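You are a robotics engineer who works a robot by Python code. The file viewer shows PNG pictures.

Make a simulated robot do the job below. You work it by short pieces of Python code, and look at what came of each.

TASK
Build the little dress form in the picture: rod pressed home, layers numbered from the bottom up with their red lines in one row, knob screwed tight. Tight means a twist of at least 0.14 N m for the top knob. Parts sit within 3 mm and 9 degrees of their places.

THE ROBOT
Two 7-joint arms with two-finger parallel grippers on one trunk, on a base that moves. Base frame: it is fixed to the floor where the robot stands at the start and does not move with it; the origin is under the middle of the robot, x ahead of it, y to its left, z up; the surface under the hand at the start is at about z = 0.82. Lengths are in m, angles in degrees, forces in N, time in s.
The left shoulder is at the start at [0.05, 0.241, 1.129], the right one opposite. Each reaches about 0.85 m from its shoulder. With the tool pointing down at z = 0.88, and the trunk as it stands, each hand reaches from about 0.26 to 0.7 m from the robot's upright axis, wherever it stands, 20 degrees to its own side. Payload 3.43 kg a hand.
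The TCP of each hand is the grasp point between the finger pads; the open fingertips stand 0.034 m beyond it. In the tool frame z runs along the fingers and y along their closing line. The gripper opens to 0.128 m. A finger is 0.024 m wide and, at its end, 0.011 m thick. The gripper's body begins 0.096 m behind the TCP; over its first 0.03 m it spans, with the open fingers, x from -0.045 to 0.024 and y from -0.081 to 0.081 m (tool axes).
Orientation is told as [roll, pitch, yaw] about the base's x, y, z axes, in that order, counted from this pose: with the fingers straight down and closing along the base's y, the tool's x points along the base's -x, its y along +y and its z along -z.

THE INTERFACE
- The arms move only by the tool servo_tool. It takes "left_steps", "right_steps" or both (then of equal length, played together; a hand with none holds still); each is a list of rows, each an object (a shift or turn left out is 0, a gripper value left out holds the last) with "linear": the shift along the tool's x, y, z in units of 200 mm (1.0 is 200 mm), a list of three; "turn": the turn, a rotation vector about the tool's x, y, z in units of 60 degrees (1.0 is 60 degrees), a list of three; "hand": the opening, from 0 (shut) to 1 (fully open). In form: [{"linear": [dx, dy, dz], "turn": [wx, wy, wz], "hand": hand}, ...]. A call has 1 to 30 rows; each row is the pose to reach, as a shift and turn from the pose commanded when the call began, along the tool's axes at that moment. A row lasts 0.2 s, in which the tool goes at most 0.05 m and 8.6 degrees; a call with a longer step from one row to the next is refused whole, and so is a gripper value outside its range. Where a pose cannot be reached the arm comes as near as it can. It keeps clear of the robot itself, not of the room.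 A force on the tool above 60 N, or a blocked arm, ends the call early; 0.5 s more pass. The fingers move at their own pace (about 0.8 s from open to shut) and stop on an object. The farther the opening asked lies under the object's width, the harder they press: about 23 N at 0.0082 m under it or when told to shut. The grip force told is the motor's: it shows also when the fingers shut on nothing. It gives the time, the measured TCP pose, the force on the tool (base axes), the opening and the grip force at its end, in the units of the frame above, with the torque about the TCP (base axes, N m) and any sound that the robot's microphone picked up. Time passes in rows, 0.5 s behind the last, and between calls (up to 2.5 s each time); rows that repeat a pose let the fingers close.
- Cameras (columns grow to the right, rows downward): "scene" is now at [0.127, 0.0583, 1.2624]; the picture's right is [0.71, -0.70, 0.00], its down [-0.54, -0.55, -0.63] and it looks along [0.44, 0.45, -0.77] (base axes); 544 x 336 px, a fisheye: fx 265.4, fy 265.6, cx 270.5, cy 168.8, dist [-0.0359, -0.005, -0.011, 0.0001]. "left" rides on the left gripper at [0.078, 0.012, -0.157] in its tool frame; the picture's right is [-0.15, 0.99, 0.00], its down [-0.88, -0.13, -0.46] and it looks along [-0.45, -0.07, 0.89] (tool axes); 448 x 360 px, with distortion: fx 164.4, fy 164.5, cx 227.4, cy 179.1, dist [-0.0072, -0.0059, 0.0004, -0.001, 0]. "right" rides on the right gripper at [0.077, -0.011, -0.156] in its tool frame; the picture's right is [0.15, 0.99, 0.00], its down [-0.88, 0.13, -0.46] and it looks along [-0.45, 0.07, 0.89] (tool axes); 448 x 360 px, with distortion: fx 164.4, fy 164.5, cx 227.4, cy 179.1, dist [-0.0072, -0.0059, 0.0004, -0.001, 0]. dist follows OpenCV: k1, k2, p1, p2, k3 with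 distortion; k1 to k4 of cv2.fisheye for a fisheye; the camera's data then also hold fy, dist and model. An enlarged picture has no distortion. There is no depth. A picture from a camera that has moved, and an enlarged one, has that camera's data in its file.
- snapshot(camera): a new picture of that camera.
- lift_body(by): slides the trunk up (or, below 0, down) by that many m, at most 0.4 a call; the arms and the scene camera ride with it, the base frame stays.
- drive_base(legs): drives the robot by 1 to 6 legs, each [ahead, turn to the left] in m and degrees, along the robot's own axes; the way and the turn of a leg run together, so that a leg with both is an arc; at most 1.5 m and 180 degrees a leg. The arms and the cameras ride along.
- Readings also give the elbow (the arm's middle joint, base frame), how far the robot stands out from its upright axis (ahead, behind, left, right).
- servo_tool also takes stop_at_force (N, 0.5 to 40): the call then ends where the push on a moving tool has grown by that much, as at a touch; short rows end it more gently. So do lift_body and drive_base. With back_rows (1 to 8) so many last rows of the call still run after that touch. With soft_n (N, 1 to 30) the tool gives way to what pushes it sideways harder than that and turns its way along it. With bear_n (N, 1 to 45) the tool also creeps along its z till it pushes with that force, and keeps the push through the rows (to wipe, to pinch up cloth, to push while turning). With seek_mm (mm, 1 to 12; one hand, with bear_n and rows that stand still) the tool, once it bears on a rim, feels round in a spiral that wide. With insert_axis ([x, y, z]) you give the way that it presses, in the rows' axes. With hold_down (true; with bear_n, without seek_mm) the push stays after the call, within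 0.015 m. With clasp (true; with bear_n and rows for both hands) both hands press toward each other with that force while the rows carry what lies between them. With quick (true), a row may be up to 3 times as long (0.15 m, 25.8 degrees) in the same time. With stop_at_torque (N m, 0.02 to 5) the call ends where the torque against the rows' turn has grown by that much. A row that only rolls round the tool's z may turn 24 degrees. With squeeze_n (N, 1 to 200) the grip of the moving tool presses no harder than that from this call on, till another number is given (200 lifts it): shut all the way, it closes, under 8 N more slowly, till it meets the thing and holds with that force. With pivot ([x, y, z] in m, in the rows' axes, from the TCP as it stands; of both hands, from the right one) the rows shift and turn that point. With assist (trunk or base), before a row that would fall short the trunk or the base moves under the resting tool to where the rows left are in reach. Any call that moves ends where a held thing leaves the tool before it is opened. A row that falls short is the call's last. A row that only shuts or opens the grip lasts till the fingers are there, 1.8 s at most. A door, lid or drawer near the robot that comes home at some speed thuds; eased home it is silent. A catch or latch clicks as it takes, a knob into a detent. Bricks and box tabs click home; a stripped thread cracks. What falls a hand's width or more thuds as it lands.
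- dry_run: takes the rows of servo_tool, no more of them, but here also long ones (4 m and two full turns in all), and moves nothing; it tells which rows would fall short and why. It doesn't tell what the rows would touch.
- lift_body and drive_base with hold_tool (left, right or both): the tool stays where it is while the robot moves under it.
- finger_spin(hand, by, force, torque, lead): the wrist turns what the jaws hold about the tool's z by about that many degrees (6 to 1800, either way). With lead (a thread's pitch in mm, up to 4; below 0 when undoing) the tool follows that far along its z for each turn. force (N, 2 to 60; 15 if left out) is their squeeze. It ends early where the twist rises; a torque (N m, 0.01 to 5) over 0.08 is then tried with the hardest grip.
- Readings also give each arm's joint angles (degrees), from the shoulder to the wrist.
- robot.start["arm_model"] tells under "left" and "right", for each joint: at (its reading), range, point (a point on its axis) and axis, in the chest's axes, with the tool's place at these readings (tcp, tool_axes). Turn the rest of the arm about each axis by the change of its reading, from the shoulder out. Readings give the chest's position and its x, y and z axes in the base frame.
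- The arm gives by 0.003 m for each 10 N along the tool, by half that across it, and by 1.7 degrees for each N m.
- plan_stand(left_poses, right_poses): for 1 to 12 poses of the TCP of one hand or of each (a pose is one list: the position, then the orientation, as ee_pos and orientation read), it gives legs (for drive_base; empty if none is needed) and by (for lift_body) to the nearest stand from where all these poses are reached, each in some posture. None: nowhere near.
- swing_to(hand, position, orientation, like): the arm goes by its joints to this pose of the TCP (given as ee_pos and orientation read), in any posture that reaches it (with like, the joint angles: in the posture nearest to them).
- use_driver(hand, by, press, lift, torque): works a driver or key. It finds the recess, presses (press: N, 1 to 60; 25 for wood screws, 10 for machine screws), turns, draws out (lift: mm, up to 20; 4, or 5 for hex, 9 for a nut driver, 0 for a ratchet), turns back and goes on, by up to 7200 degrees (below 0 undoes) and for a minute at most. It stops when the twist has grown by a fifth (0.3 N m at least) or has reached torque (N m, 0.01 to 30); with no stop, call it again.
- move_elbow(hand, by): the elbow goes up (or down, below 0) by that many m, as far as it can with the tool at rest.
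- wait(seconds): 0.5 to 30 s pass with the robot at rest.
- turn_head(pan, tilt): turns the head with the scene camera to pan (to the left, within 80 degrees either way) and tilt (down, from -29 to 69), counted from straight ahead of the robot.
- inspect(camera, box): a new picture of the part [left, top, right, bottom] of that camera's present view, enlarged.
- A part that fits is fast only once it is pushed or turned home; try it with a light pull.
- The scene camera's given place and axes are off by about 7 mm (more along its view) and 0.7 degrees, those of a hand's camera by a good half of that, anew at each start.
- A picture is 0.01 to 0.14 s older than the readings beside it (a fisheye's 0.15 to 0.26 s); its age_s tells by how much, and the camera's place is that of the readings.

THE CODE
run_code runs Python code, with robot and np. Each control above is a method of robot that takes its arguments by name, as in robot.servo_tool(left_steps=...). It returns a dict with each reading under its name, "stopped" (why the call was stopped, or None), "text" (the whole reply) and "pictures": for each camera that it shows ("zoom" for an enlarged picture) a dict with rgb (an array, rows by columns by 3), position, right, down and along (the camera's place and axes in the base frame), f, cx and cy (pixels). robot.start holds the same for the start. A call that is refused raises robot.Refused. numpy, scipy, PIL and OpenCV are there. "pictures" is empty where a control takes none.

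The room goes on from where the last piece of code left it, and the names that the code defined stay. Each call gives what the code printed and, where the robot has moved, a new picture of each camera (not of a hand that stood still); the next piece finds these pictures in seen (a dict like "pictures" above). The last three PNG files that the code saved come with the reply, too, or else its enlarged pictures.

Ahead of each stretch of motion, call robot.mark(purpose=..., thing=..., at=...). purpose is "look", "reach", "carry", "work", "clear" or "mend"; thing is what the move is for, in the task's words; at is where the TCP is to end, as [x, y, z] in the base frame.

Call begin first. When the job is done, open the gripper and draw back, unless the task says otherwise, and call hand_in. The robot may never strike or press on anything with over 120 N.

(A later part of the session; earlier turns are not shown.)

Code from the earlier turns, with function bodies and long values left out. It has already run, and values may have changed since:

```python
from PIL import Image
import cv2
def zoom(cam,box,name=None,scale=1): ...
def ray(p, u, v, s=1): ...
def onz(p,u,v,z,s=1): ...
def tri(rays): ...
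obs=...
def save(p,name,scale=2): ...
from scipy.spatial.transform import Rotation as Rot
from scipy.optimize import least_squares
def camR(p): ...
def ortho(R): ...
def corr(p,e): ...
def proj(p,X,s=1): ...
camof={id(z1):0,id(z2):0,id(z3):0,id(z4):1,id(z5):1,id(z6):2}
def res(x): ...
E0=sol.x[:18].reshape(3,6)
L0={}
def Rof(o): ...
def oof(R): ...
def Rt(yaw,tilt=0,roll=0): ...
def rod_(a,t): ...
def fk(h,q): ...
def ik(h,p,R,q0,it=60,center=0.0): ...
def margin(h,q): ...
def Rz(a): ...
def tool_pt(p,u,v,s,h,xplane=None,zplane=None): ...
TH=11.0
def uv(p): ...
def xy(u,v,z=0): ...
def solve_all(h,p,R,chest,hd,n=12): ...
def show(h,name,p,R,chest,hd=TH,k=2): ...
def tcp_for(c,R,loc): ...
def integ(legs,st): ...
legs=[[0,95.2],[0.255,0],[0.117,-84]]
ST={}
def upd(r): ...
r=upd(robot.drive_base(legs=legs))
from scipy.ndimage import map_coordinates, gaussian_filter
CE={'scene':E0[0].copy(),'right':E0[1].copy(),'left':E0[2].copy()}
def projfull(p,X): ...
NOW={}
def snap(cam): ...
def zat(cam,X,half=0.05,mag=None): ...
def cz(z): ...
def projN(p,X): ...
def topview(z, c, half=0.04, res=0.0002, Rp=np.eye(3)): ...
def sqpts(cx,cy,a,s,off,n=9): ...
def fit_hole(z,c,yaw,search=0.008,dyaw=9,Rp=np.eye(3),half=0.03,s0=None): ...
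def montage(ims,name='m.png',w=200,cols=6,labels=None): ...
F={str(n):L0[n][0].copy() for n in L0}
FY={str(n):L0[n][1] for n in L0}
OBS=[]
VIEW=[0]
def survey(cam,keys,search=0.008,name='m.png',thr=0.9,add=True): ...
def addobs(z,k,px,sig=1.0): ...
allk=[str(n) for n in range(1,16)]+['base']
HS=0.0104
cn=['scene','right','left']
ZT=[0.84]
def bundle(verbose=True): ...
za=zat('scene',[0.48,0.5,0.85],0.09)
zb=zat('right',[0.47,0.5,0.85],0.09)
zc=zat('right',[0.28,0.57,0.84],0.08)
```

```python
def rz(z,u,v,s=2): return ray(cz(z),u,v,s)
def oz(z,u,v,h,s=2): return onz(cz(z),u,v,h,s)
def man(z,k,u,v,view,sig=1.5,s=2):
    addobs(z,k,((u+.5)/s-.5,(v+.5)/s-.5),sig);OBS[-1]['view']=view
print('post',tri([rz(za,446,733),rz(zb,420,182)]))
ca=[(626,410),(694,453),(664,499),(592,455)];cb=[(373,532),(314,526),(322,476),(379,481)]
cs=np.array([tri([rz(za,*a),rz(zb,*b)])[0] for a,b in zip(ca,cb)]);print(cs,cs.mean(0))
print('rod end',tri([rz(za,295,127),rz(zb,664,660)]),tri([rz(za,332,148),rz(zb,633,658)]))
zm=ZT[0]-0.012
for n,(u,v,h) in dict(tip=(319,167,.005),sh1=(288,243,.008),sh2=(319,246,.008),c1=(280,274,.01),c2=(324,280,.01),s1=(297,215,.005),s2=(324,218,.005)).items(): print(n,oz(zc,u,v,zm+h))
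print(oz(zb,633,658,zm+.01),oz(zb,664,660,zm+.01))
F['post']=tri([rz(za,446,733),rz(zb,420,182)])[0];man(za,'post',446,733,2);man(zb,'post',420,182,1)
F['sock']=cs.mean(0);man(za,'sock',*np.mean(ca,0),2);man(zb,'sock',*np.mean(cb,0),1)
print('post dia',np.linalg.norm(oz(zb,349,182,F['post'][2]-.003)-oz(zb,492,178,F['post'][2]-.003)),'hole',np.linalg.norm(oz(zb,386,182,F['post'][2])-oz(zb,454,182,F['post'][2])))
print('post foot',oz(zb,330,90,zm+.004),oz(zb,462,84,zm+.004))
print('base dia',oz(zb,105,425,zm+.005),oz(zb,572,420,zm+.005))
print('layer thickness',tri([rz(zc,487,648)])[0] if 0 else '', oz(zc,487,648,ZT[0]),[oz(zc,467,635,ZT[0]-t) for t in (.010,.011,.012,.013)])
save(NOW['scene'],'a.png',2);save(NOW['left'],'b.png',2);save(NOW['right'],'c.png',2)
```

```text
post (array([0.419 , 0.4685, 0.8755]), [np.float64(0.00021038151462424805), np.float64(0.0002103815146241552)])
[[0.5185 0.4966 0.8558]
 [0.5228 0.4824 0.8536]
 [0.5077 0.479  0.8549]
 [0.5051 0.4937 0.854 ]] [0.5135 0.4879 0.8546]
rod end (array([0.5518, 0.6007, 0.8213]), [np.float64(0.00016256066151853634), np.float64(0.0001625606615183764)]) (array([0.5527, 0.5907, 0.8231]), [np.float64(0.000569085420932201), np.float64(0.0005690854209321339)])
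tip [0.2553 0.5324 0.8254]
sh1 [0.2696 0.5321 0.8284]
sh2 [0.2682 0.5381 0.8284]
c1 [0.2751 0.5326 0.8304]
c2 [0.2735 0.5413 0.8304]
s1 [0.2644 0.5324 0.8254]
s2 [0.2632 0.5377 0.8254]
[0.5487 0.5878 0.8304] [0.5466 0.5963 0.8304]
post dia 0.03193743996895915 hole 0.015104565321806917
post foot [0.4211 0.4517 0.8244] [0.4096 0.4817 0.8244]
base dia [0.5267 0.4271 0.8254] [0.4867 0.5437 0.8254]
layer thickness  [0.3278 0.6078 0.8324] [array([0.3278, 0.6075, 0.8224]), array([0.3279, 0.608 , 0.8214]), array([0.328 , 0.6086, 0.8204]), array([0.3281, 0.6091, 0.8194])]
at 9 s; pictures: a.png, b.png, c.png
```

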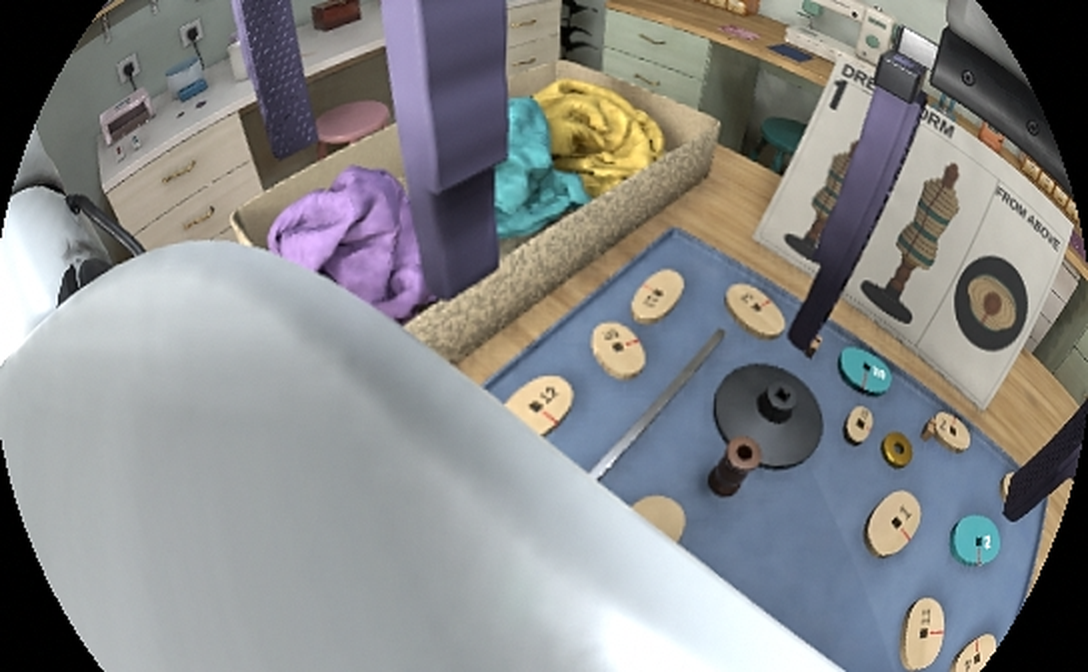

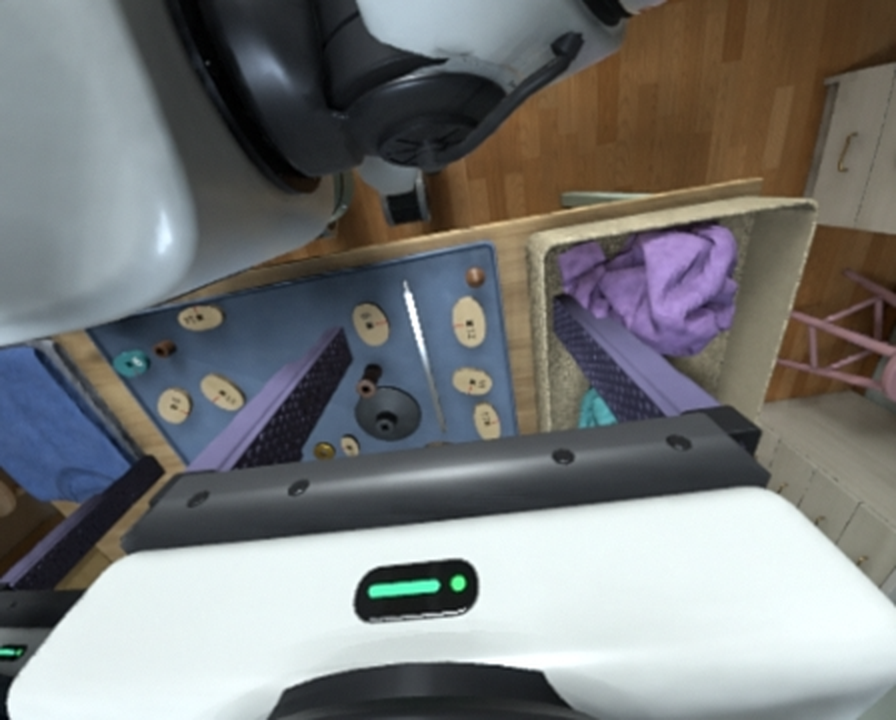

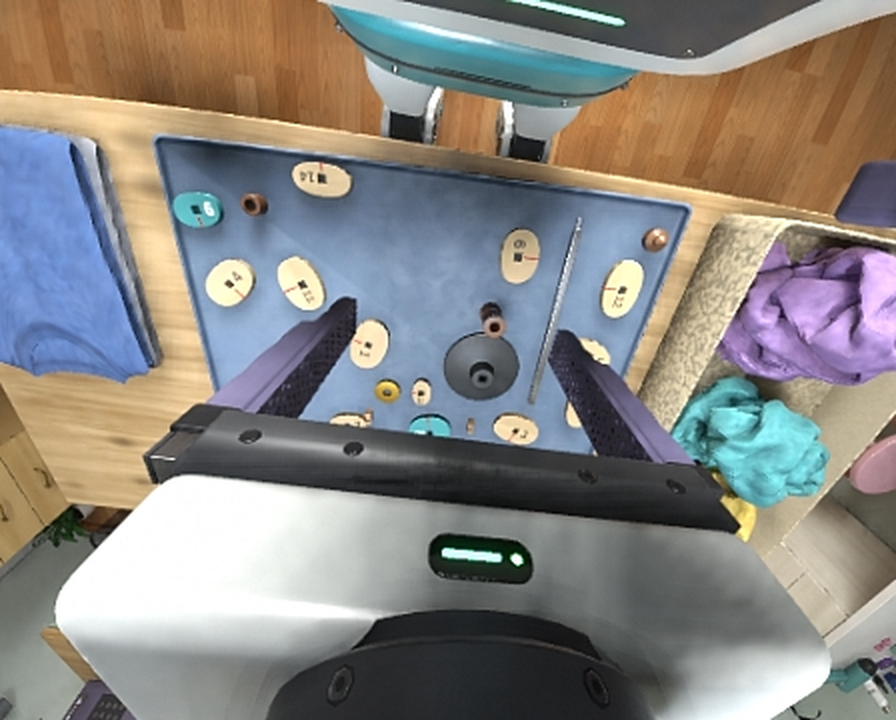

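```python
pl,pr,ps=[corr(NOW[c],CE[c]) for c in('left','right','scene')]
X=tri([ray(pl,536,236,2),ray(pr,778,222,2)]);print('basket top corner',uv(X[0]),X[1])
print('basket foot',uv(onz(pr,717,214,.818,2)),uv(onz(ps,712,172,.818,2)),'far top',uv(onz(ps,719,124,X[0][2],2)))
print('card',uv(onz(ps,755,240,.818,2)),uv(onz(ps,983,410,.818,2)))
print('knob',uv(onz(pr,656,240,.845,2)),'neck',uv(onz(pr,254,204,.84,2)),'washer',uv(onz(pr,387,391,.828,2)))
robot.mark(purpose='look',thing='the parts on the mat',at=ST['left_ee_pos'])
r=upd(robot.turn_head(pan=3,tilt=55))
robot.mark(purpose='reach',thing='rod',at=[0.39,0.56,0.9])
r=upd(robot.lift_body(by=0.085));print(r['text'])
```

```text
basket top corner [0.3163 0.6614 0.9062] [np.float64(0.008224112582627464), np.float64(0.008224112582627464)]
basket foot [0.323  0.6573 0.818 ] [0.9514 0.6609 0.818 ] far top [0.9512 0.6671 0.9062]
card [0.8422 0.5285 0.818 ] [0.822  0.1139 0.818 ]
knob [0.3645 0.5723 0.845 ] neck [0.3871 0.0549 0.84  ] washer [0.6548 0.2283 0.828 ]
time: 12.6
left_ee_pos: [0.2063, 0.6029, 1.2596]
left_orientation: [0.0, 0.0, 9.5]
left_ft_force: [-0.8, -0.5, -0.1]
left_moment: [0.02, 0.0, -0.01]
left_width: 0.1277
left_gripper_force: 0.0
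left_joint angles: [13.4, 131.4, 41.8, 125.0, -23.2, 99.8, -126.5]
left_elbow: [-0.009, 0.7992, 1.424]
right_ee_pos: [0.352, 0.3925, 1.2173]
right_orientation: [0.1, -0.1, 9.5]
right_ft_force: [0.3, 0.3, -0.1]
right_moment: [0.01, 0.02, 0.03]
right_width: 0.128
right_gripper_force: 0.1
right_joint angles: [108.3, 7.3, -62.2, 98.7, -65.2, 115.2, -78.4]
right_elbow: [0.4331, 0.1346, 1.3182]
trunk travel left (down, up): [-0.385, 0.016]
robot x, y, heading: [0.0512, 0.3403, 9.3]
stands out: [0.404, 0.28, 0.536, 0.322]
chest position: [0.0523, 0.3388, 1.2134]
chest axes: [[0.9864, 0.1645, -0.0001], [-0.1645, 0.9864, -0.0001], [0.0001, 0.0001, 1.0]]
head pan, tilt: [3.0, 55.0]
at 13 s; pictures: scene, right, left
```

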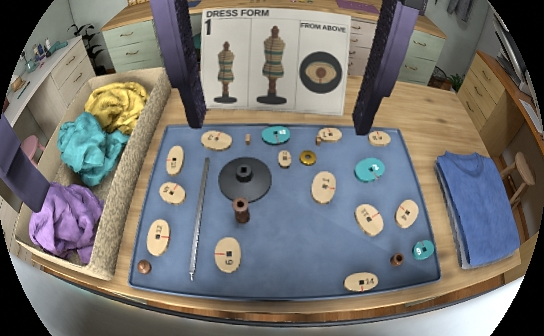

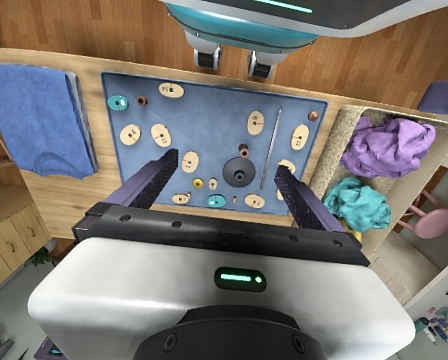

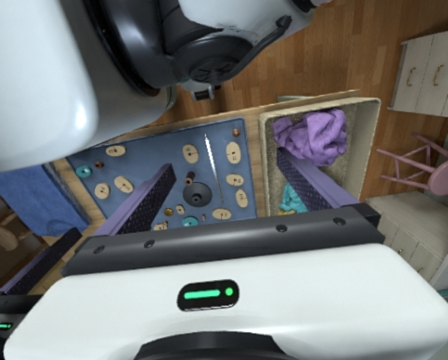

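```python
lay=[str(n) for n in range(1,16)]
OBS[:]=[o for o in OBS if o['k']!='base']
import io,contextlib
def quiet(f,*a,**k):
    with contextlib.redirect_stdout(io.StringIO()): return f(*a,**k)
os_=survey('scene',lay,0.005,name='a.png',thr=1.2);vs=VIEW[0]
or_=quiet(survey,'right',lay,0.005,name='b.png',thr=1.3);vr=VIEW[0]
ol_=quiet(survey,'left',lay,0.005,name='b.png',thr=1.3)
bundle()
za=zat('scene',[0.48,0.5,0.85],0.09);save(za,'b.png',2)
zc=zat('scene',[0.28,0.57,0.84],0.08);save(zc,'c.png',2)
```

```text
scene 1 d [-1.6  1.6] yaw -95.6 s 10.71 sc 1.5 rms 0.1 
scene 2 d [-1.8  2.4] yaw -141.1 s 10.78 sc 1.5 rms 0.04 
scene 3 d [-1.2  1.2] yaw -7.0 s 10.73 sc 1.5 rms 0.08 
scene 4 d [-1.7  2.3] yaw 56.9 s 10.8 sc 1.5 rms 0.02 
scene 5 d [-0.8  1.2] yaw -14.4 s 10.7 sc 1.5 rms 0.09 
scene 6 d [-1.3  2.5] yaw 21.8 s 10.8 sc 1.5 rms 0.22 
scene 7 d [-1.1  1.8] yaw 19.3 s 10.77 sc 1.5 rms 0.09 
scene 8 d [-1.2  2.5] yaw 20.0 s 10.72 sc 1.5 rms 0.08 
scene 9 d [-1.   1.5] yaw 105.5 s 10.88 sc 1.5 rms 0.06 
scene 10 d [-1.6  1.3] yaw -157.9 s 10.72 sc 1.5 rms 0.1 
scene 11 d [-1.6  1.9] yaw -52.3 s 10.73 sc 1.5 rms 0.05 
scene 12 d [-0.9  1.3] yaw -79.3 s 10.72 sc 1.5 rms 0.07 
scene 13 d [-1.  1.] yaw 106.7 s 10.82 sc 1.49 rms 0.12 
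scene 14 d [-1.2  1.8] yaw -169.3 s 10.72 sc 1.5 rms 0.05 
scene 15 d [-1.5  1.4] yaw -77.3 s 10.83 sc 1.5 rms 0.09 
scene [-2.1  2.7  3.8] [0.12 0.99 0.36] sd [1.2 1.7 2.2] [0.09 0.1  0.1 ]
right [-1.5 -0.8 -6.5] [-0.21  0.14 -0.37] sd [1.3 1.6 2.4] [0.12 0.09 0.11]
left [3.2 1.7 3.4] [-0.11  0.31  0.49] sd [1.4 1.7 2.3] [0.11 0.09 0.1 ]
zt 0.8312 +- 0.0026 rms 0.37 worst [('right', -2, '4', np.float64(1.0)), ('right', -2, '14', np.float64(0.9)), ('left', -3, '9', np.float64(0.8))]
at 13 s; pictures: a.png, b.png, c.png
```

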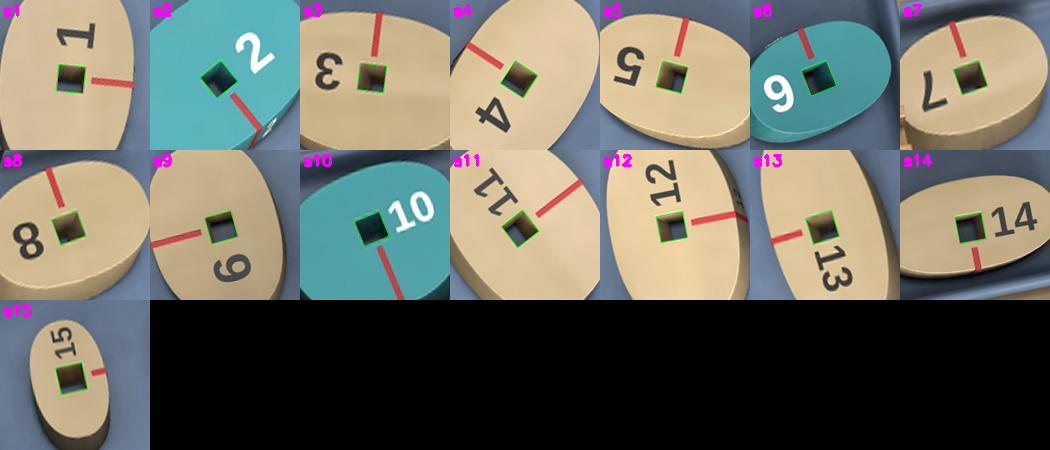

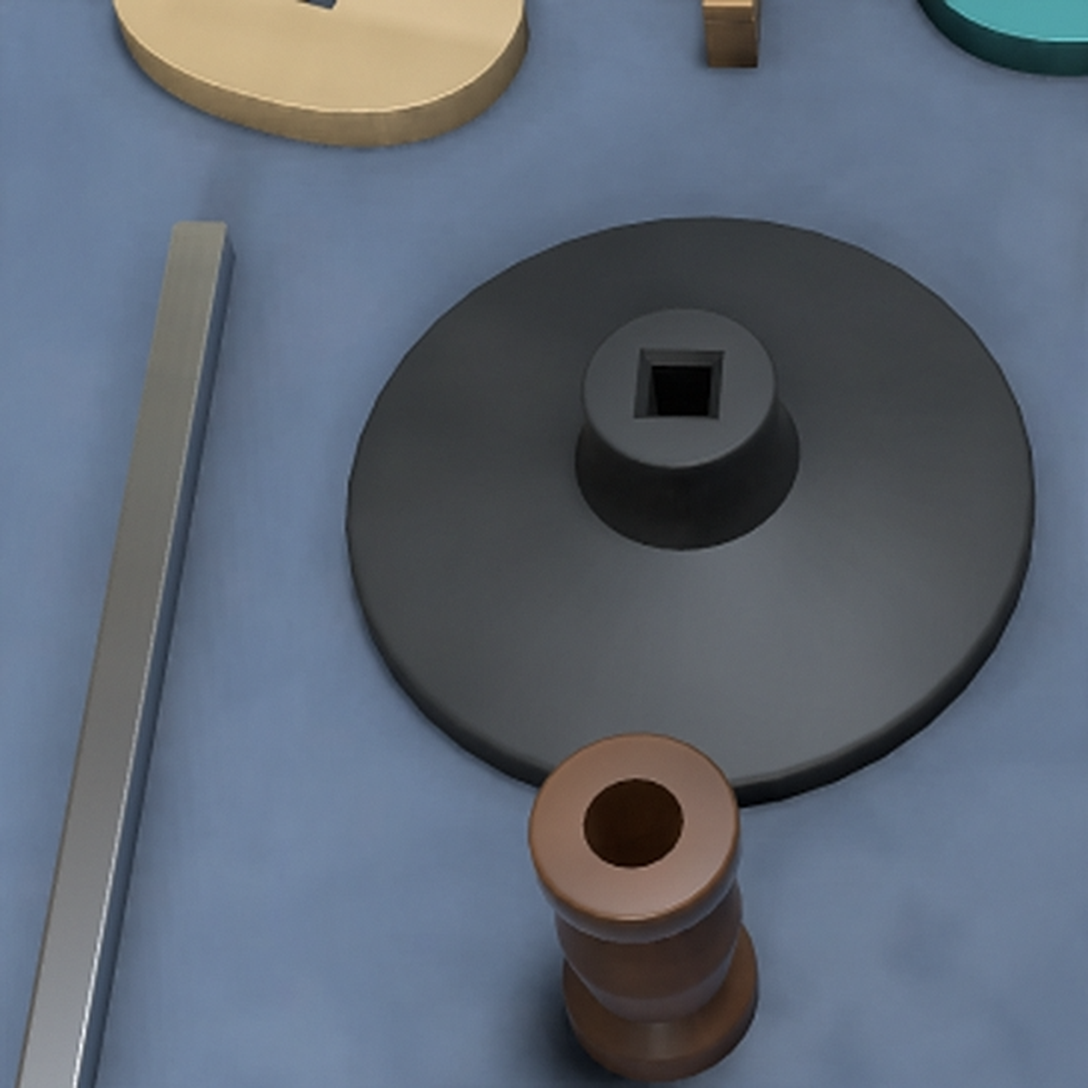

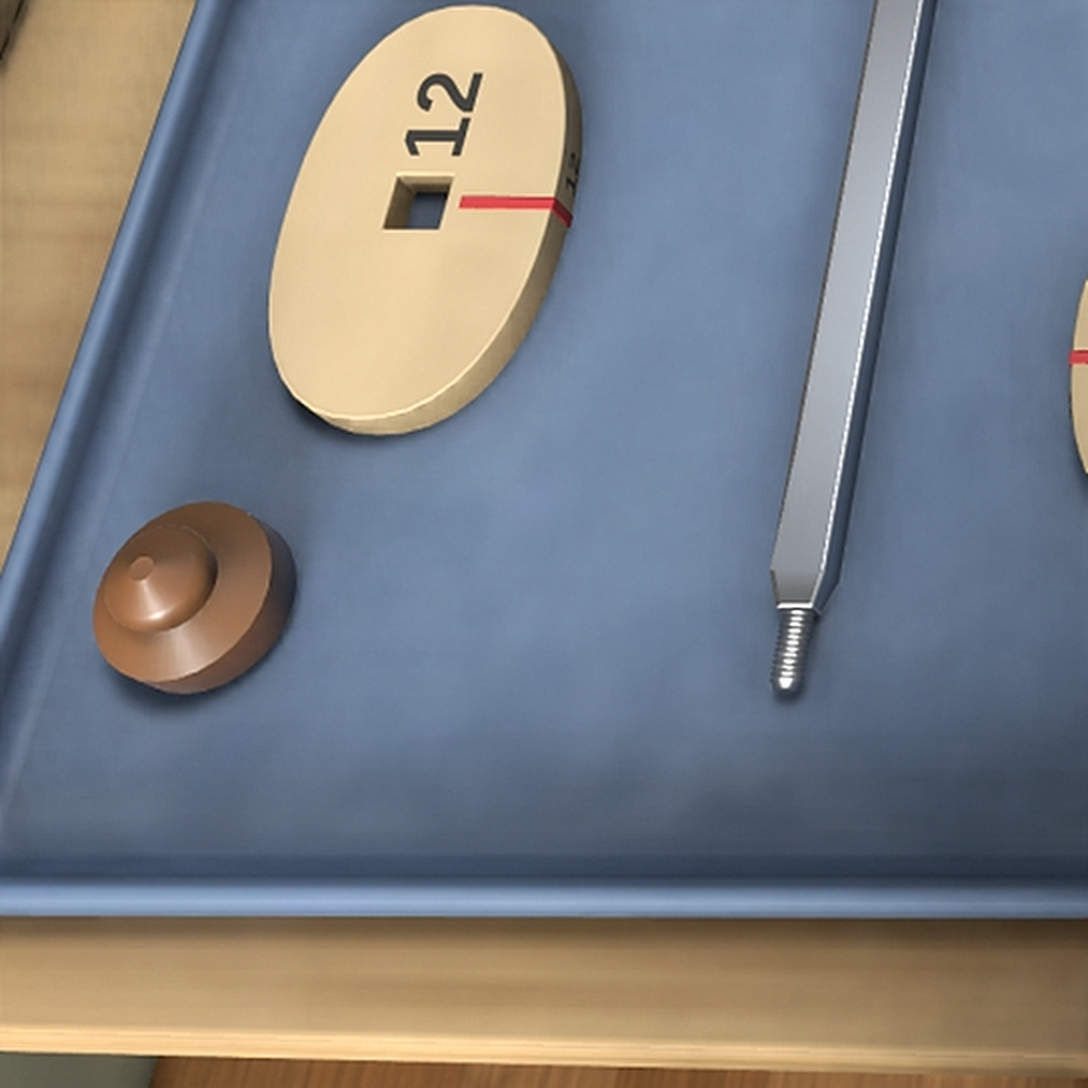

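```python
HS=0.0108
man(za,'post',633,823,vs);man(za,'sock',680,384,vs)
for k in lay: FY[k]=os_[k]['yaw']
DIM={};ims=[]
for k in lay:
    z=zat('scene',F[k],0.06);h=fit_hole(z,F[k],FY[k],0.003);Rp=Rz(h['yaw'])
    im=topview(z,h['X'],0.052,0.0002,Rp);n=im.shape[0]//2;f=gaussian_filter(im.astype(float),(1,1,0))
    ref=np.median(f[n+35:n+50,n+30:n+60].reshape(-1,3),0)
    m=(np.linalg.norm(f-ref,axis=2)<0.16*np.linalg.norm(ref)).astype(np.uint8)
    m=cv2.morphologyEx(m,cv2.MORPH_OPEN,np.ones((5,5)));m=cv2.morphologyEx(m,cv2.MORPH_CLOSE,np.ones((15,15)))
    nl,lb=cv2.connectedComponents(m);m=(lb==lb[n+40,n+45]).astype(np.uint8)
    c=cv2.convexHull(max(cv2.findContours(m,cv2.RETR_EXTERNAL,cv2.CHAIN_APPROX_NONE)[0],key=len))[:,0]
    fr,bk,le,ri=(n-c[:,1].min())*.2,(c[:,1].max()-n)*.2,(n-c[:,0].min())*.2,(c[:,0].max()-n)*.2
    DIM[k]=np.array([fr,bk,le,ri])/1000;print(k,np.round(uv(F[k]),4),'yaw',round(FY[k],1),'front/back/left/right',np.round([fr,bk,le,ri],1))
    cv2.polylines(im,[c],True,(0,255,0),2);ims.append(im)
montage(ims,'a.png',200,5,lay)
quiet(bundle);print(F['post'],F['sock'],bundle.sd['sock'])
zm=ZT[0]-.012
e1,e2=oz(za,173,224,zm+.01),oz(za,227,221,zm+.01);c1,c2=oz(zc,771,570,zm+.01),oz(zc,824,573,zm+.01);tip=oz(zc,785,695,zm+.005);sh=oz(zc,795,604,zm+.008)
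print(e1,e2,c1,c2,tip,sh)
RE=(e1+e2)/2;RC=(c1+c2)/2;rd=(RE-RC)/np.linalg.norm(RE-RC);print('rod heading',np.degrees(np.arctan2(rd[1],rd[0])),'sq len',np.linalg.norm(RE-RC),'to shoulder',(RE-sh)@rd,'total',(RE-tip)@rd)
cs=np.array([oz(za,u,v,F['sock'][2]) for u,v in [(640,349),(724,351),(719,419),(634,416)]]);print([ (np.round(np.linalg.norm(cs[i]-cs[i-1])*1000,1),np.round(np.degrees(np.arctan2(*(cs[i]-cs[i-1])[1::-1])),1)) for i in range(4)])
print('base rim',oz(za,347,520,zm+.005),oz(za,1035,505,zm+.005),oz(za,705,217,zm+.007))
```

```text
1 [0.5715 0.199  0.8313] yaw -95.6 front/back/left/right [24.6 28.6 41.4 41.8]
2 [0.6207 0.0745 0.8312] yaw -141.1 front/back/left/right [25.8 32.6 43.6 43.6]
3 [0.7092 0.4631 0.8312] yaw -7.0 front/back/left/right [25.6 30.8 41.6 41.8]
4 [0.4998 0.0014 0.8312] yaw 56.9 front/back/left/right [24.4 26.6 39.  38.4]
5 [0.5472 0.549  0.8312] yaw -14.4 front/back/left/right [23.6 23.2 34.6 35. ]
6 [ 0.4044 -0.0245  0.8312] yaw 21.8 front/back/left/right [20.6 20.6 30.6 29.6]
7 [0.7335 0.1653 0.8312] yaw 19.3 front/back/left/right [22.4 21.  39.  31.6]
8 [0.7283 0.0212 0.8312] yaw 20.0 front/back/left/right [24.6 22.2 33.6 33.6]
9 [0.4112 0.402  0.8312] yaw 105.5 front/back/left/right [28.6 22.6 35.6 35.6]
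10 [0.7316 0.3102 0.8312] yaw -157.9 front/back/left/right [33.6 23.6 36.6 36.6]
11 [0.4875 0.1057 0.8313] yaw -52.3 front/back/left/right [30.6 24.6 37.4 38. ]
12 [0.437  0.5613 0.8312] yaw -79.3 front/back/left/right [25.6 24.6 40.4 41.8]
13 [0.6425 0.5636 0.8312] yaw 106.7 front/back/left/right [20.8 22.6 45.2 44.6]
14 [0.3487 0.1401 0.8313] yaw -169.3 front/back/left/right [16.8 19.4 35.4 35.6]
15 [0.6499 0.288  0.8312] yaw -77.3 front/back/left/right [13.6 15.6 23.6 23.6]
[0.4166 0.4683 0.8807] [0.5093 0.4873 0.8608] [0.0021 0.0015 0.0033]
[0.5449 0.5983 0.8292] [0.5477 0.5886 0.8292] [0.2724 0.5425 0.8292] [0.2739 0.5331 0.8292] [0.2541 0.5337 0.8242] [0.2682 0.5368 0.8272]
rod heading 11.517256711170642 sq len 0.2787875162198445 to shoulder 0.28384824240915835 total 0.2983251690934248
[(np.float64(14.0), np.float64(11.1)), (np.float64(14.5), np.float64(-79.6)), (np.float64(14.2), np.float64(-168.9)), (np.float64(14.5), np.float64(99.6))]
base rim [0.4913 0.5472 0.8242] [0.5202 0.4268 0.8242] [0.5698 0.5012 0.8262]
at 13 s; pictures: a.png
```

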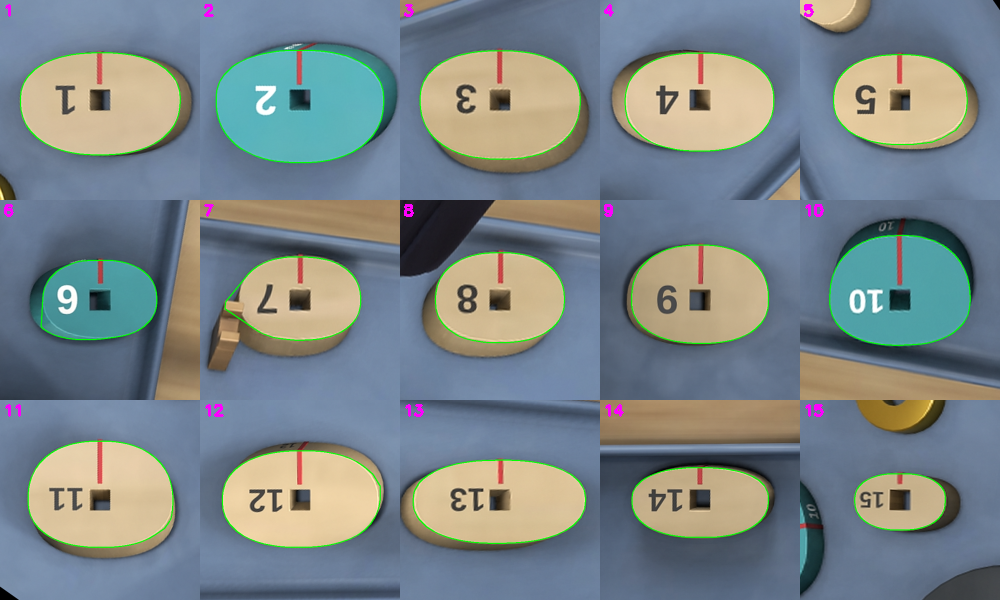

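```python
HW=dict(zip(lay,[41.5,43.5,41.5,38.5,34.5,29.5,31.5,33.5,35.5,36.5,37.5,40.5,44.5,35.5,23.5]))
FB=dict(zip(lay,[(24.5,28.5),(25.5,32.5),(25.5,30.5),(24.5,26.5),(23.5,22.5),(20.5,19.5),(22.5,20.5),(24.5,21.5),(28.5,22.5),(33.5,23.5),(30.5,24.5),(25.5,24.5),(20.5,22.5),(16.5,19.5),(13.5,15.5)]))
LT=0.011
def hv(a): return np.array([np.cos(np.radians(a)),np.sin(np.radians(a)),0])
UP=np.array([0,0,1.])
# a state is [x,y,z,yaw,tilt,roll,opening]
def Rs(s): return Rt(s[3],s[4],s[5])
def meas(h,near=None):
    o=ST[h+'_orientation'];s=np.r_[ST[h+'_ee_pos'],o[2],-o[1],o[0],ST[h+'_width']]
    if near is not None: s[3]+=360*np.round((near[3]-s[3])/360)
    return s
CMD={h:meas(h) for h in('left','right')}
for h in CMD: CMD[h][6]=0.128
CMD['left'][:3]=[0.2058,0.6022,1.2596]
def plan(s0,keys,win=3,vmax=0.046,wmax=8.2,rows=None):
    # keys: (state, speed in m/row or None, min rows)
    S=[np.array(s0,float)];T=[0.]
    for k in keys:
        s,v,mn=(list(k)+[None,0])[:3] if isinstance(k,tuple) else (k,None,0)
        if isinstance(k,tuple) and len(k)==2: mn=0
        s=np.array(s,float);d=s-S[-1]
        ang=sum(np.degrees(Rot.from_matrix(Rs(S[-1]+d*(i+1)/8)@Rs(S[-1]+d*i/8).T).magnitude()) for i in range(8))
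        T.append(T[-1]+max(np.linalg.norm(d[:3])/(v or vmax),ang/wmax,mn or 0,1e-3));S.append(s)
    S=np.array(S);T=np.array(T);n=int(np.ceil(T[-1]+win-1e-6))
    if rows: n=max(n,rows)
    T=T*(n-win)/T[-1] if n>win else T
    off=(np.arange(20)+.5)/20*win
    tt=np.arange(1,n+1)[:,None]-off[None]
    return np.stack([np.interp(tt,T,S[:,j]).mean(1) for j in range(7)],1)
def torows(s0,tr):
    Rb=Rs(s0);out=[]
    for s in tr:
        out.append({'linear':[float(a) for a in Rb.T@(s[:3]-s0[:3])/0.2],'turn':[float(a) for a in np.degrees(Rot.from_matrix(Rb.T@Rs(s)).as_rotvec())/60],'hand':float(np.clip(s[6]/0.128,0,1))})
    return out
def grid(xs,ys,zs): return np.array(np.meshgrid(xs,ys,zs)).reshape(3,-1).T
BODY=grid(np.linspace(-.045,.024,6),np.linspace(-.081,.081,17),[-.096,-.115,-.135])
def handpts(h,w):
    fin=np.vstack([grid([-.012,.012],[sg*(w/2),sg*(w/2+.011+(0.034-z)*0.1)],[z]) for sg in(1,-1) for z in np.linspace(.034,-.09,8)])
    sg=1 if h=='left' else -1
    return [('fing',fin,0),('body',BODY,0),('cam',np.array([[.088,.012*sg,-.176]]),.028),('wrist',grid([0],[0],np.linspace(-.165,-.24,4)),.05)]
WORLD=dict(rod=None,stack=0.86)
def obst(P,r,skiprod=False):
    U=P@Rz(TH);d={}
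    def box(lo,hi): return np.linalg.norm(np.maximum(np.maximum(np.array(lo)-U,U-hi),0),axis=1).min()-r
    d['basket']=min(box([.30,.655,.8],[.97,.99,.925]),box([.32,.69,.8],[.95,.97,.97]))
    d['card']=box([.82,.10,.8],[.97,.54,.9]);d['card']=min(d['card'],box([.85,.10,.8],[.97,.54,1.12]))
    if WORLD['rod'] is not None and not skiprod:
        a=WORLD['rod'];hd=np.linalg.norm(P[:,:2]-a[:2],axis=1)
        d['rod']=np.hypot(np.maximum(hd-.006,0),np.maximum(P[:,2]-a[2],0)).min()-r
        d['stack']=np.hypot(np.maximum(hd-.045,0),np.maximum(P[:,2]-WORLD['stack'],0)).min()-r
    return d
def chestpose(): return np.array(ST['chest position']),np.array(ST['chest axes']).T
def sim(h,tr,q0=None,verbose=True,center=0.15,dz=0):
    c,Rc=chestpose();c=c+[0,0,dz];q=np.array(ST[h+'_joint angles'] if q0 is None else q0,float);worst={};emax=0;mm=(99,0,0);Q=[]
    for i,s in enumerate(tr):
        q,e=ik(h,Rc.T@(s[:3]-c),Rc.T@Rs(s),q,it=24,center=center);emax=max(emax,e);Q.append(q);m=margin(h,q)
        mm=min(mm,(round(m.min(),0),int(m.argmin())+1,i))
        P=fk(h,q)[2]@Rc.T+c;parts=[(n,p@Rs(s).T+s[:3],r) for n,p,r in handpts(h,max(s[6],0.01))]
        parts+=[('fore',np.linspace(P[3],P[5],8),.055),('upper',np.linspace(P[1],P[3],6),.06)]
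        for n,p,r in parts:
            for o,d in obst(p,r).items():
                if n=='fing' and o=='stack':continue
                if d<worst.get((n,o),(9,))[0]: worst[(n,o)]=(d,i)
    w=sorted(worst.items(),key=lambda t:t[1][0])[:3]
    if verbose: print(f' {h} n={len(tr)} err={emax*1000:.1f} margin={mm} q={np.round(q).astype(int)} el={np.round(uv(P[3]),2)}',[(a+'-'+b,round(d*1000),i) for (a,b),(d,i) in w])
    return np.array(Q)
def st(p,yaw,tilt=0,w=0.128,roll=0): return np.r_[p,yaw,tilt,roll,w]
def tcp_corner(pt,yaw,tilt,w):
    # TCP state that puts the lowest fingertip edge at pt
    R=Rt(yaw,tilt);return st(np.array(pt)-R@np.array([0.012*np.clip(tilt/8,-1,1),0,0.034]),yaw,tilt,w)
def sh(s,d=(0,0,0),w=None,**k):
    s=np.array(s,float);s[:3]+=d
    if w is not None:s[6]=w
    if 'yaw' in k:s[3]=k['yaw']
    if 'tilt' in k:s[4]=k['tilt']
    return s
zm=ZT[0]-LT;SK=F['sock'].copy()
G=RE-0.142*rd;G[2]=zm+0.001
g=tcp_corner(G,11.5,40,0.04)
t=plan(CMD['left'],[sh(g,[0,0,.06])]);Q=sim('left',t)
print(robot.dry_run(left_steps=torows(CMD['left'],t))['text'])
ins=tcp_corner([SK[0],SK[1],1.02],101,-50,0)
t2=plan(sh(g,w=0),[(sh(g,[0,0,.03],0),.015),sh((g+ins)/2,[0,0,.09],0),ins]);Q=sim('left',t2,Q[-1]);qL=Q[-1]
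wait=st(xy(0.48,0.20,1.02),-79,-40,0.06)
t3=plan(CMD['right'],[wait]);Q=sim('right',t3);qR=Q[-1]
WORLD['rod']=np.r_[SK[:2],1.128]
def trial(h,k,yaw,tilt,pyaw,q0,dz=0):
    n=int(k) if k.isdigit() else 0;c=F[k].copy();c[2]=zm+.001 if k!='post' else .872
    seat={'post':.912,'washer':.921,'neck':1.095,'knob':1.12}.get(k,0.929+(n-1)*LT);WORLD['stack']=seat-.002
    g=tcp_corner(c,yaw,tilt,0.07);top=tcp_corner([SK[0],SK[1],1.14+(.052 if k=='post' else 0)],pyaw,tilt,0.05);low=sh(top,[0,0,seat-1.14-(.052 if k=='post' else 0)])
    home=st(xy(.50,.2 if h=='right' else .56,1.12),pyaw,tilt,.07)
    print(k,h,yaw,tilt,pyaw)
    Q=sim(h,plan(home,[sh(g,[0,0,.05]),g],win=1)[::2],q0,False,dz=dz);sim(h,[g],Q[-1],dz=dz)
    Q=sim(h,plan(g,[sh(g,[0,0,.1]),sh(top,[0,0,.02])+np.r_[(g-top)[:2]*.5,0,0,0,0,0],top],win=1)[::2],Q[-1],False,dz=dz);sim(h,plan(top,[low],win=1),Q[-1],dz=dz)
F['washer']=xy(.6548,.2283,.828);F['neck']=xy(.3871,.0549,.84);F['knob']=xy(.3645,.5723,.845)
trial('right','post',-79,-40,-79,qR);trial('right','washer',-79,-38,-79,qR)
trial('left','1',174.4,-36,101,qL);trial('right','2',-51,-36,-79,qR)
trial('left','3',83,-22,-79,qL);trial('right','4',147,-22,-79,qR);trial('right','4',147-360,-22,-79,qR);trial('left','5',-104,-22,101,qL);trial('left','5',256,-22,101,qL)
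trial('right','6',112,-22,-79,qR);trial('right','6',112-360,-22,-79,qR);trial('right','7',109-360,-20,-79,qR)
WORLD['rod']=None
```

```text
left n=12 err=41.3 margin=(np.float64(0.0), 1, 9) q=[ -66  147   36  144 -150   69  -49] el=[0.43 0.71 1.31] [('body-basket', 109, 11), ('fing-basket', 125, 7), ('cam-basket', 153, 11)]
left hand would fall short: row 5, 6, 7, 8, 9, 10, 11, 12 (row 5: joint 4 at its end (1 is at the shoulder); short by 0.026 m and 3.0 degrees; the last pose is in reach with the trunk moved by -0.25 m; with assist the robot looks for a place from which the rows are in reach)
 left n=21 err=52.6 margin=(np.float64(0.0), 1, 0) q=[-56 139  40 100  -7  40 -87] el=[0.39 0.75 1.34] [('body-basket', 98, 0), ('wrist-basket', 138, 0), ('cam-basket', 140, 0)]
 right n=15 err=0.0 margin=(np.float64(15.0), 6, 0) q=[ 80  64 -81 124 -70  59 -38] el=[ 0.3  -0.19  1.19] [('body-card', 273, 10), ('fing-card', 307, 10), ('wrist-card', 314, 11)]
post right -79 -40 -79
 right n=1 err=0.0 margin=(np.float64(35.0), 4, 0) q=[  68   31  -88  109 -100   49  -18] el=[ 0.41 -0.07  1.11] [('fing-rod', 39, 0), ('body-rod', 53, 0), ('body-stack', 73, 0)]
 right n=8 err=0.0 margin=(np.float64(41.0), 6, 0) q=[ 74  25 -84  89 -82  54 -35] el=[ 0.44 -0.04  1.14] [('fing-rod', 19, 2), ('cam-rod', 26, 7), ('body-rod', 50, 5)]
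washer right -79 -38 -79
 right n=1 err=0.0 margin=(np.float64(54.0), 6, 0) q=[ 65  33 -80  69 -72  61 -68] el=[ 0.4  -0.08  1.1 ] [('body-card', 84, 0), ('fing-card', 108, 0), ('fing-rod', 129, 0)]
 right n=6 err=0.0 margin=(np.float64(45.0), 2, 0) q=[ 77  24 -86  89 -82  56 -33] el=[ 0.44 -0.03  1.15] [('fing-rod', 19, 0), ('cam-rod', 22, 5), ('body-rod', 46, 3)]
1 left 174.4 -36 101
 left n=1 err=203.0 margin=(np.float64(0.0), 1, 0) q=[ -66  147   50  126 -128   31   93] el=[0.43 0.71 1.31] [('body-stack', 60, 0), ('fore-rod', 92, 0), ('body-rod', 95, 0)]
 left n=6 err=0.0 margin=(np.float64(1.0), 2, 5) q=[-64 146  42  99 -29  34 -69] el=[0.42 0.72 1.32] [('fing-rod', 19, 0), ('cam-rod', 20, 5), ('body-rod', 41, 3)]
2 right -51 -36 -79
 right n=1 err=0.0 margin=(np.float64(28.0), 6, 0) q=[  71   36  -86   48  -63   87 -113] el=[ 0.4  -0.09  1.13] [('body-card', 110, 0), ('fing-card', 131, 0), ('wrist-card', 161, 0)]
 right n=6 err=0.0 margin=(np.float64(44.0), 2, 0) q=[ 81  23 -87  89 -81  57 -31] el=[ 0.45 -0.03  1.17] [('fing-rod', 19, 0), ('cam-rod', 28, 5), ('body-rod', 41, 3)]
3 left 83 -22 -79
 left n=1 err=98.9 margin=(np.float64(0.0), 1, 0) q=[-66 147  33  87 -33  36 -91] el=[0.43 0.72 1.31] [('body-card', 31, 0), ('fing-card', 49, 0), ('wrist-card', 63, 0)]
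 left n=6 err=150.7 margin=(np.float64(0.0), 1, 0) q=[ -66  147   67  121  -92   76 -172] el=[0.43 0.71 1.32] [('wrist-rod', 9, 5), ('body-rod', 9, 4), ('fing-rod', 19, 0)]
4 right 147 -22 -79
 right n=1 err=130.5 margin=(np.float64(0.0), 3, 0) q=[ 109   11 -147  133 -122   75 -172] el=[0.45 0.02 1.3 ] [('fore-stack', 215, 0), ('body-stack', 232, 0), ('fore-rod', 236, 0)]
 right n=5 err=0.0 margin=(np.float64(34.0), 2, 0) q=[ 93  13 -93  83 -79  68 -23] el=[0.46 0.02 1.23] [('body-rod', 9, 3), ('wrist-rod', 12, 4), ('fing-rod', 19, 0)]
4 right -213 -22 -79
 right n=1 err=0.0 margin=(np.float64(17.0), 4, 0) q=[  67   63  -94  127 -134   85  112] el=[ 0.3  -0.19  1.15] [('body-stack', 232, 0), ('body-rod', 271, 0), ('wrist-stack', 272, 0)]
 right n=5 err=0.0 margin=(np.float64(34.0), 2, 0) q=[ 93  13 -93  83 -79  68 -23] el=[0.46 0.02 1.23] [('body-rod', 9, 3), ('wrist-rod', 12, 4), ('fing-rod', 19, 0)]
5 left -104 -22 101
 left n=1 err=95.6 margin=(np.float64(0.0), 1, 0) q=[ -66  147   26  132 -136   57 -172] el=[0.43 0.72 1.3 ] [('body-stack', 5, 0), ('body-rod', 44, 0), ('wrist-stack', 45, 0)]
 left n=5 err=2.1 margin=(np.float64(0.0), 1, 4) q=[-66 147  60  99 -58  54 -37] el=[0.43 0.71 1.31] [('body-rod', 9, 3), ('wrist-rod', 17, 4), ('fing-rod', 19, 0)]
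5 left 256 -22 101
 left n=1 err=36.5 margin=(np.float64(0.0), 1, 0) q=[ -66  147   37  118 -104   60  150] el=[0.43 0.71 1.31] [('body-stack', 5, 0), ('body-rod', 44, 0), ('wrist-stack', 45, 0)]
 left n=5 err=2.1 margin=(np.float64(0.0), 1, 4) q=[-66 147  60  99 -58  54 -37] el=[0.43 0.71 1.31] [('body-rod', 9, 3), ('wrist-rod', 17, 4), ('fing-rod', 19, 0)]
6 right 112 -22 -79
 right n=1 err=47.1 margin=(np.float64(0.0), 3, 0) q=[ 103   40 -147  139 -125   80 -172] el=[ 0.4  -0.12  1.25] [('fore-stack', 270, 0), ('body-stack', 279, 0), ('wrist-stack', 296, 0)]
 right n=5 err=0.0 margin=(np.float64(34.0), 2, 0) q=[ 95  13 -92  83 -76  69 -23] el=[0.46 0.02 1.24] [('body-rod', 9, 4), ('fing-rod', 19, 0), ('wrist-rod', 23, 4)]
6 right -248 -22 -79
 right n=1 err=0.0 margin=(np.float64(8.0), 4, 0) q=[  60   68  -91  136 -130   97  149] el=[ 0.27 -0.2   1.15] [('body-stack', 279, 0), ('fore-stack', 291, 0), ('wrist-stack', 296, 0)]
 right n=5 err=0.0 margin=(np.float64(34.0), 2, 0) q=[ 95  13 -92  83 -76  69 -23] el=[0.46 0.02 1.24] [('body-rod', 9, 4), ('fing-rod', 19, 0), ('wrist-rod', 23, 4)]
7 right -251 -20 -79
 right n=1 err=0.0 margin=(np.float64(19.0), 2, 0) q=[  79   -4 -101   28 -104   84  116] el=[0.46 0.11 1.15] [('fing-card', 34, 0), ('body-card', 36, 0), ('fore-card', 73, 0)]
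 right n=5 err=0.0 margin=(np.float64(32.0), 2, 0) q=[ 97  12 -93  82 -75  71 -23] el=[0.46 0.03 1.25] [('body-rod', 5, 4), ('fing-rod', 19, 0), ('wrist-rod', 27, 4)]
at 13 s; pictures: scene
```

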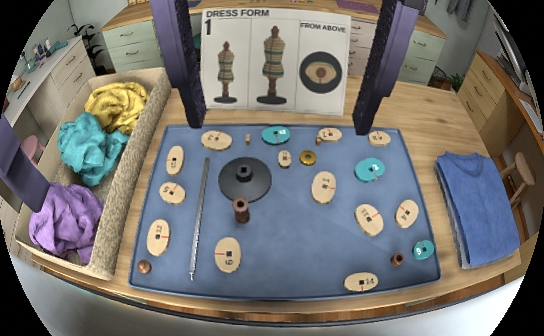

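```python
c,Rc=chestpose();hd=ST['robot x, y, heading'][2]
def sols(h,s,n=24):
    o=solve_all(h,s[:3],Rs(s),chestpose()[0],hd,n);out=[]
    for m,q,el in o:
        if any(np.abs(q-a).max()<40 for a in out):continue
        out.append(q);print('  m',round(m),np.round(q).astype(int),np.round(uv(el),2))
    return out
for tl in (40,30):
  g=tcp_corner(G,11.5,tl,0.04)
  for dz in (0,.1):
    print(tl,dz,np.round(uv(g[:3]),3));so=sols('left',sh(g,[0,0,dz]))
print('ins');ins=tcp_corner([SK[0],SK[1],1.02],101,-50,0);sols('left',ins)
print('ins fwd');sols('left',tcp_corner([SK[0],SK[1],1.02],191,-50,0))
```

```text
40 0 [0.495 0.477 0.855]
  m 7 [-20   3 -21 137 -18 -80  19] [0.09 0.57 0.92]
  m 7 [  9  40 -54 137  -6 -90  65] [0.23 0.75 0.97]
  m 0 [  89   33 -137  137 -164   83  -51] [0.45 0.71 1.19]
  m 0 [ -15   14  -27  137  164   83 -149] [0.11 0.63 0.92]
40 0.1 [0.495 0.477 0.855]
30 0 [0.501 0.477 0.857]
  m 10 [-11  -2 -18 134 -14 -96  13] [0.13 0.54 0.91]
  m 10 [  9  32 -42 134   7 -98  53] [0.24 0.71 0.95]
  m 10 [ 57  48 -93 134  25 -87  92] [0.36 0.77 1.09]
  m 10 [  66   47 -103  134 -153   84  -82] [0.38 0.77 1.12]
  m 0 [ -12   -6  -16  134  164   95 -171] [0.13 0.53 0.91]
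  m 0 [-15 -23  -9 134 157  89 172] [0.11 0.44 0.93]
30 0.1 [0.501 0.477 0.857]
  m 1 [  80   49  -93  143 -133   92  -84] [0.39 0.78 1.17]
  m 1 [  62   48  -76  143   43 -101   88] [0.38 0.77 1.11]
  m 1 [-60 145  46 143  53 -66 118] [0.41 0.72 1.33]
  m 1 [ -59  146   45  143 -127   65  -61] [0.41 0.72 1.34]
  m 0 [   2  -21  -14  143  -29 -115   -8] [0.2  0.45 0.93]
ins
  m 43 [  98   53 -102  101  -45   50  -59] [0.38 0.79 1.24]
  m 43 [ 65  49 -58 101 -70  68 -46] [0.38 0.78 1.13]
  m 39 [ 68  50 -62 101 112 -66 133] [0.38 0.78 1.14]
  m 9 [-57 137  41 101 -10  40 -85] [0.39 0.76 1.33]
  m 0 [-66 132  56 101 153 -43 108] [0.38 0.78 1.29]
ins fwd
  m 12 [ 103   25 -104  132 -134   93  112] [0.46 0.67 1.27]
  m 12 [  93   26  -95  132   41 -100  -76] [0.46 0.67 1.23]
  m 2 [ 15 -21 -33 132 144 105   9] [0.26 0.44 0.94]
  m 0 [  26   -5  -39  132  -22 -115 -153] [0.32 0.52 0.94]
at 13 s; pictures: none, as the robot has not moved
```

```python
g=tcp_corner(G,11.5,22,0.04)
pre=sh(g,[0,0,.13],tilt=12);so=sols('left',pre)
c,Rc=chestpose()
qe,e=ik('left',Rc.T@(pre[:3]-c),Rc.T@Rs(pre),[78,45,-88,130,-115,92,-90]);print(qe,e)
q0=np.array(ST['left_joint angles'])
for a in np.linspace(0,1,9):
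    x,R,P,_=fk('left',q0+(qe-q0)*a);print(np.round(uv(Rc@x+c),3),np.round(oof(Rc@R)),np.round(uv(Rc@P[3]+c),2))
Q=sim('left',plan(pre,[(g,.03)]),qe)
ins=tcp_corner([SK[0],SK[1],1.02],101,-68,0)
t2=plan(sh(g,w=0),[(sh(g,[0,0,.03],0),.015),sh((g+ins)/2,[0,0,.09],0),ins]);Q=sim('left',t2,Q[-1]);qL=Q[-1];print(np.round(Q[::3]))
sim('left',plan(ins,[sh(ins,[0,0,-.05])]),qL)
WORLD['rod']=np.r_[SK[:2],1.128]
trial('left','1',174.4,-36,101,qL);trial('left','3',83,-22,-79,qL);trial('left','3',83,-22,281,qL);trial('left','5',256,-22,101,qL)
WORLD['rod']=None
```

```text
m 14 [  93   48  -93  130 -100   87  -96] [0.4  0.77 1.23]
  m 14 [ 98  48 -98 130  81 -84  85] [0.4  0.77 1.24]
  m 5 [-53 142  51 130  91 -61  86] [0.39 0.74 1.35]
[  83.7334   47.4052  -82.1685  129.3973 -103.2021   93.7444  -97.2526] 4.954082474760055e-05
[0.317 0.552 1.259] [-0.  0. 10.] [0.14 0.79 1.43]
[0.351 0.599 1.242] [-7. -3. 21.] [0.13 0.82 1.37]
[0.38  0.632 1.208] [-13.  -2.  29.] [0.14 0.85 1.32]
[0.409 0.643 1.164] [-17.  -0.  33.] [0.16 0.87 1.27]
[0.437 0.63  1.117] [-18.   2.  34.] [0.2  0.87 1.22]
[0.462 0.598 1.074] [-17.   2.  31.] [0.25 0.86 1.19]
[0.481 0.555 1.038] [-13.  -0.  27.] [0.3  0.84 1.17]
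[0.495 0.512 1.009] [-8. -5. 20.] [0.36 0.81 1.17]
[0.506 0.477 0.987] [ -0. -12.  11.] [0.4  0.77 1.19]
 left n=8 err=0.0 margin=(np.float64(12.0), 4, 3) q=[  74   47 -104  130 -138   79  -86] el=[0.4  0.77 1.15] [('body-basket', 98, 7), ('fore-basket', 98, 7), ('upper-basket', 116, 7)]
 left n=21 err=0.0 margin=(np.float64(13.0), 4, 1) q=[ 64  56 -70  97 -42  53 -73] el=[0.35 0.81 1.14] [('body-basket', 99, 0), ('fore-basket', 99, 0), ('upper-basket', 108, 20)]
[[  74.   47. -103.  130. -138.   79.  -86.]
 [  81.   46. -101.  130. -125.   82.  -85.]
 [  93.   41.  -98.  116.  -93.   84.  -84.]
 [  98.   40.  -96.  100.  -70.   87.  -83.]
 [  95.   42.  -92.   90.  -56.   85.  -78.]
 [  84.   49.  -84.   89.  -48.   75.  -73.]
 [  69.   55.  -74.   95.  -42.   58.  -72.]]
 left n=5 err=0.0 margin=(np.float64(47.0), 4, 0) q=[ 55  54 -65  94 -45  54 -77] el=[0.35 0.8  1.11] [('fore-basket', 65, 4), ('upper-basket', 76, 4), ('wrist-basket', 78, 4)]
1 left 174.4 -36 101
 left n=1 err=0.0 margin=(np.float64(20.0), 2, 0) q=[  79   -3 -111   95 -141   73   98] el=[0.47 0.52 1.15] [('body-stack', 60, 0), ('fore-rod', 79, 0), ('body-rod', 95, 0)]
 left n=6 err=0.0 margin=(np.float64(39.0), 6, 0) q=[ 77  46 -83  99 -77  60 -42] el=[0.4  0.76 1.16] [('fing-rod', 19, 0), ('cam-rod', 20, 5), ('body-rod', 41, 3)]
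3 left 83 -22 -79
 left n=1 err=0.0 margin=(np.float64(39.0), 6, 0) q=[ 76  22 -90  44 -73  76 -89] el=[0.46 0.65 1.14] [('body-card', 31, 0), ('fing-card', 49, 0), ('fore-card', 58, 0)]
 left n=6 err=175.5 margin=(np.float64(0.0), 6, 0) q=[  89   24  -88   89  -97  113 -172] el=[0.47 0.66 1.21] [('wrist-rod', 9, 5), ('body-rod', 9, 4), ('fing-rod', 19, 0)]
3 left 83 -22 281
 left n=1 err=0.0 margin=(np.float64(38.0), 6, 0) q=[ 75  22 -86  44 -76  77 -89] el=[0.46 0.65 1.14] [('body-card', 31, 0), ('fing-card', 49, 0), ('fore-card', 58, 0)]
 left n=6 err=0.0 margin=(np.float64(13.0), 7, 5) q=[ 109    2 -119   78  -72   89  159] el=[0.47 0.55 1.31] [('wrist-rod', 9, 5), ('body-rod', 9, 4), ('fing-rod', 19, 0)]
5 left 256 -22 101
 left n=1 err=0.0 margin=(np.float64(23.0), 6, 0) q=[  79   40 -103  112 -120   92  142] el=[0.42 0.74 1.16] [('body-stack', 5, 0), ('body-rod', 44, 0), ('wrist-stack', 45, 0)]
 left n=5 err=0.0 margin=(np.float64(32.0), 6, 0) q=[ 93  37 -91  98 -77  71 -30] el=[0.44 0.73 1.23] [('body-rod', 9, 3), ('wrist-rod', 17, 4), ('fing-rod', 19, 0)]
at 13 s; pictures: none, as the robot has not moved
```

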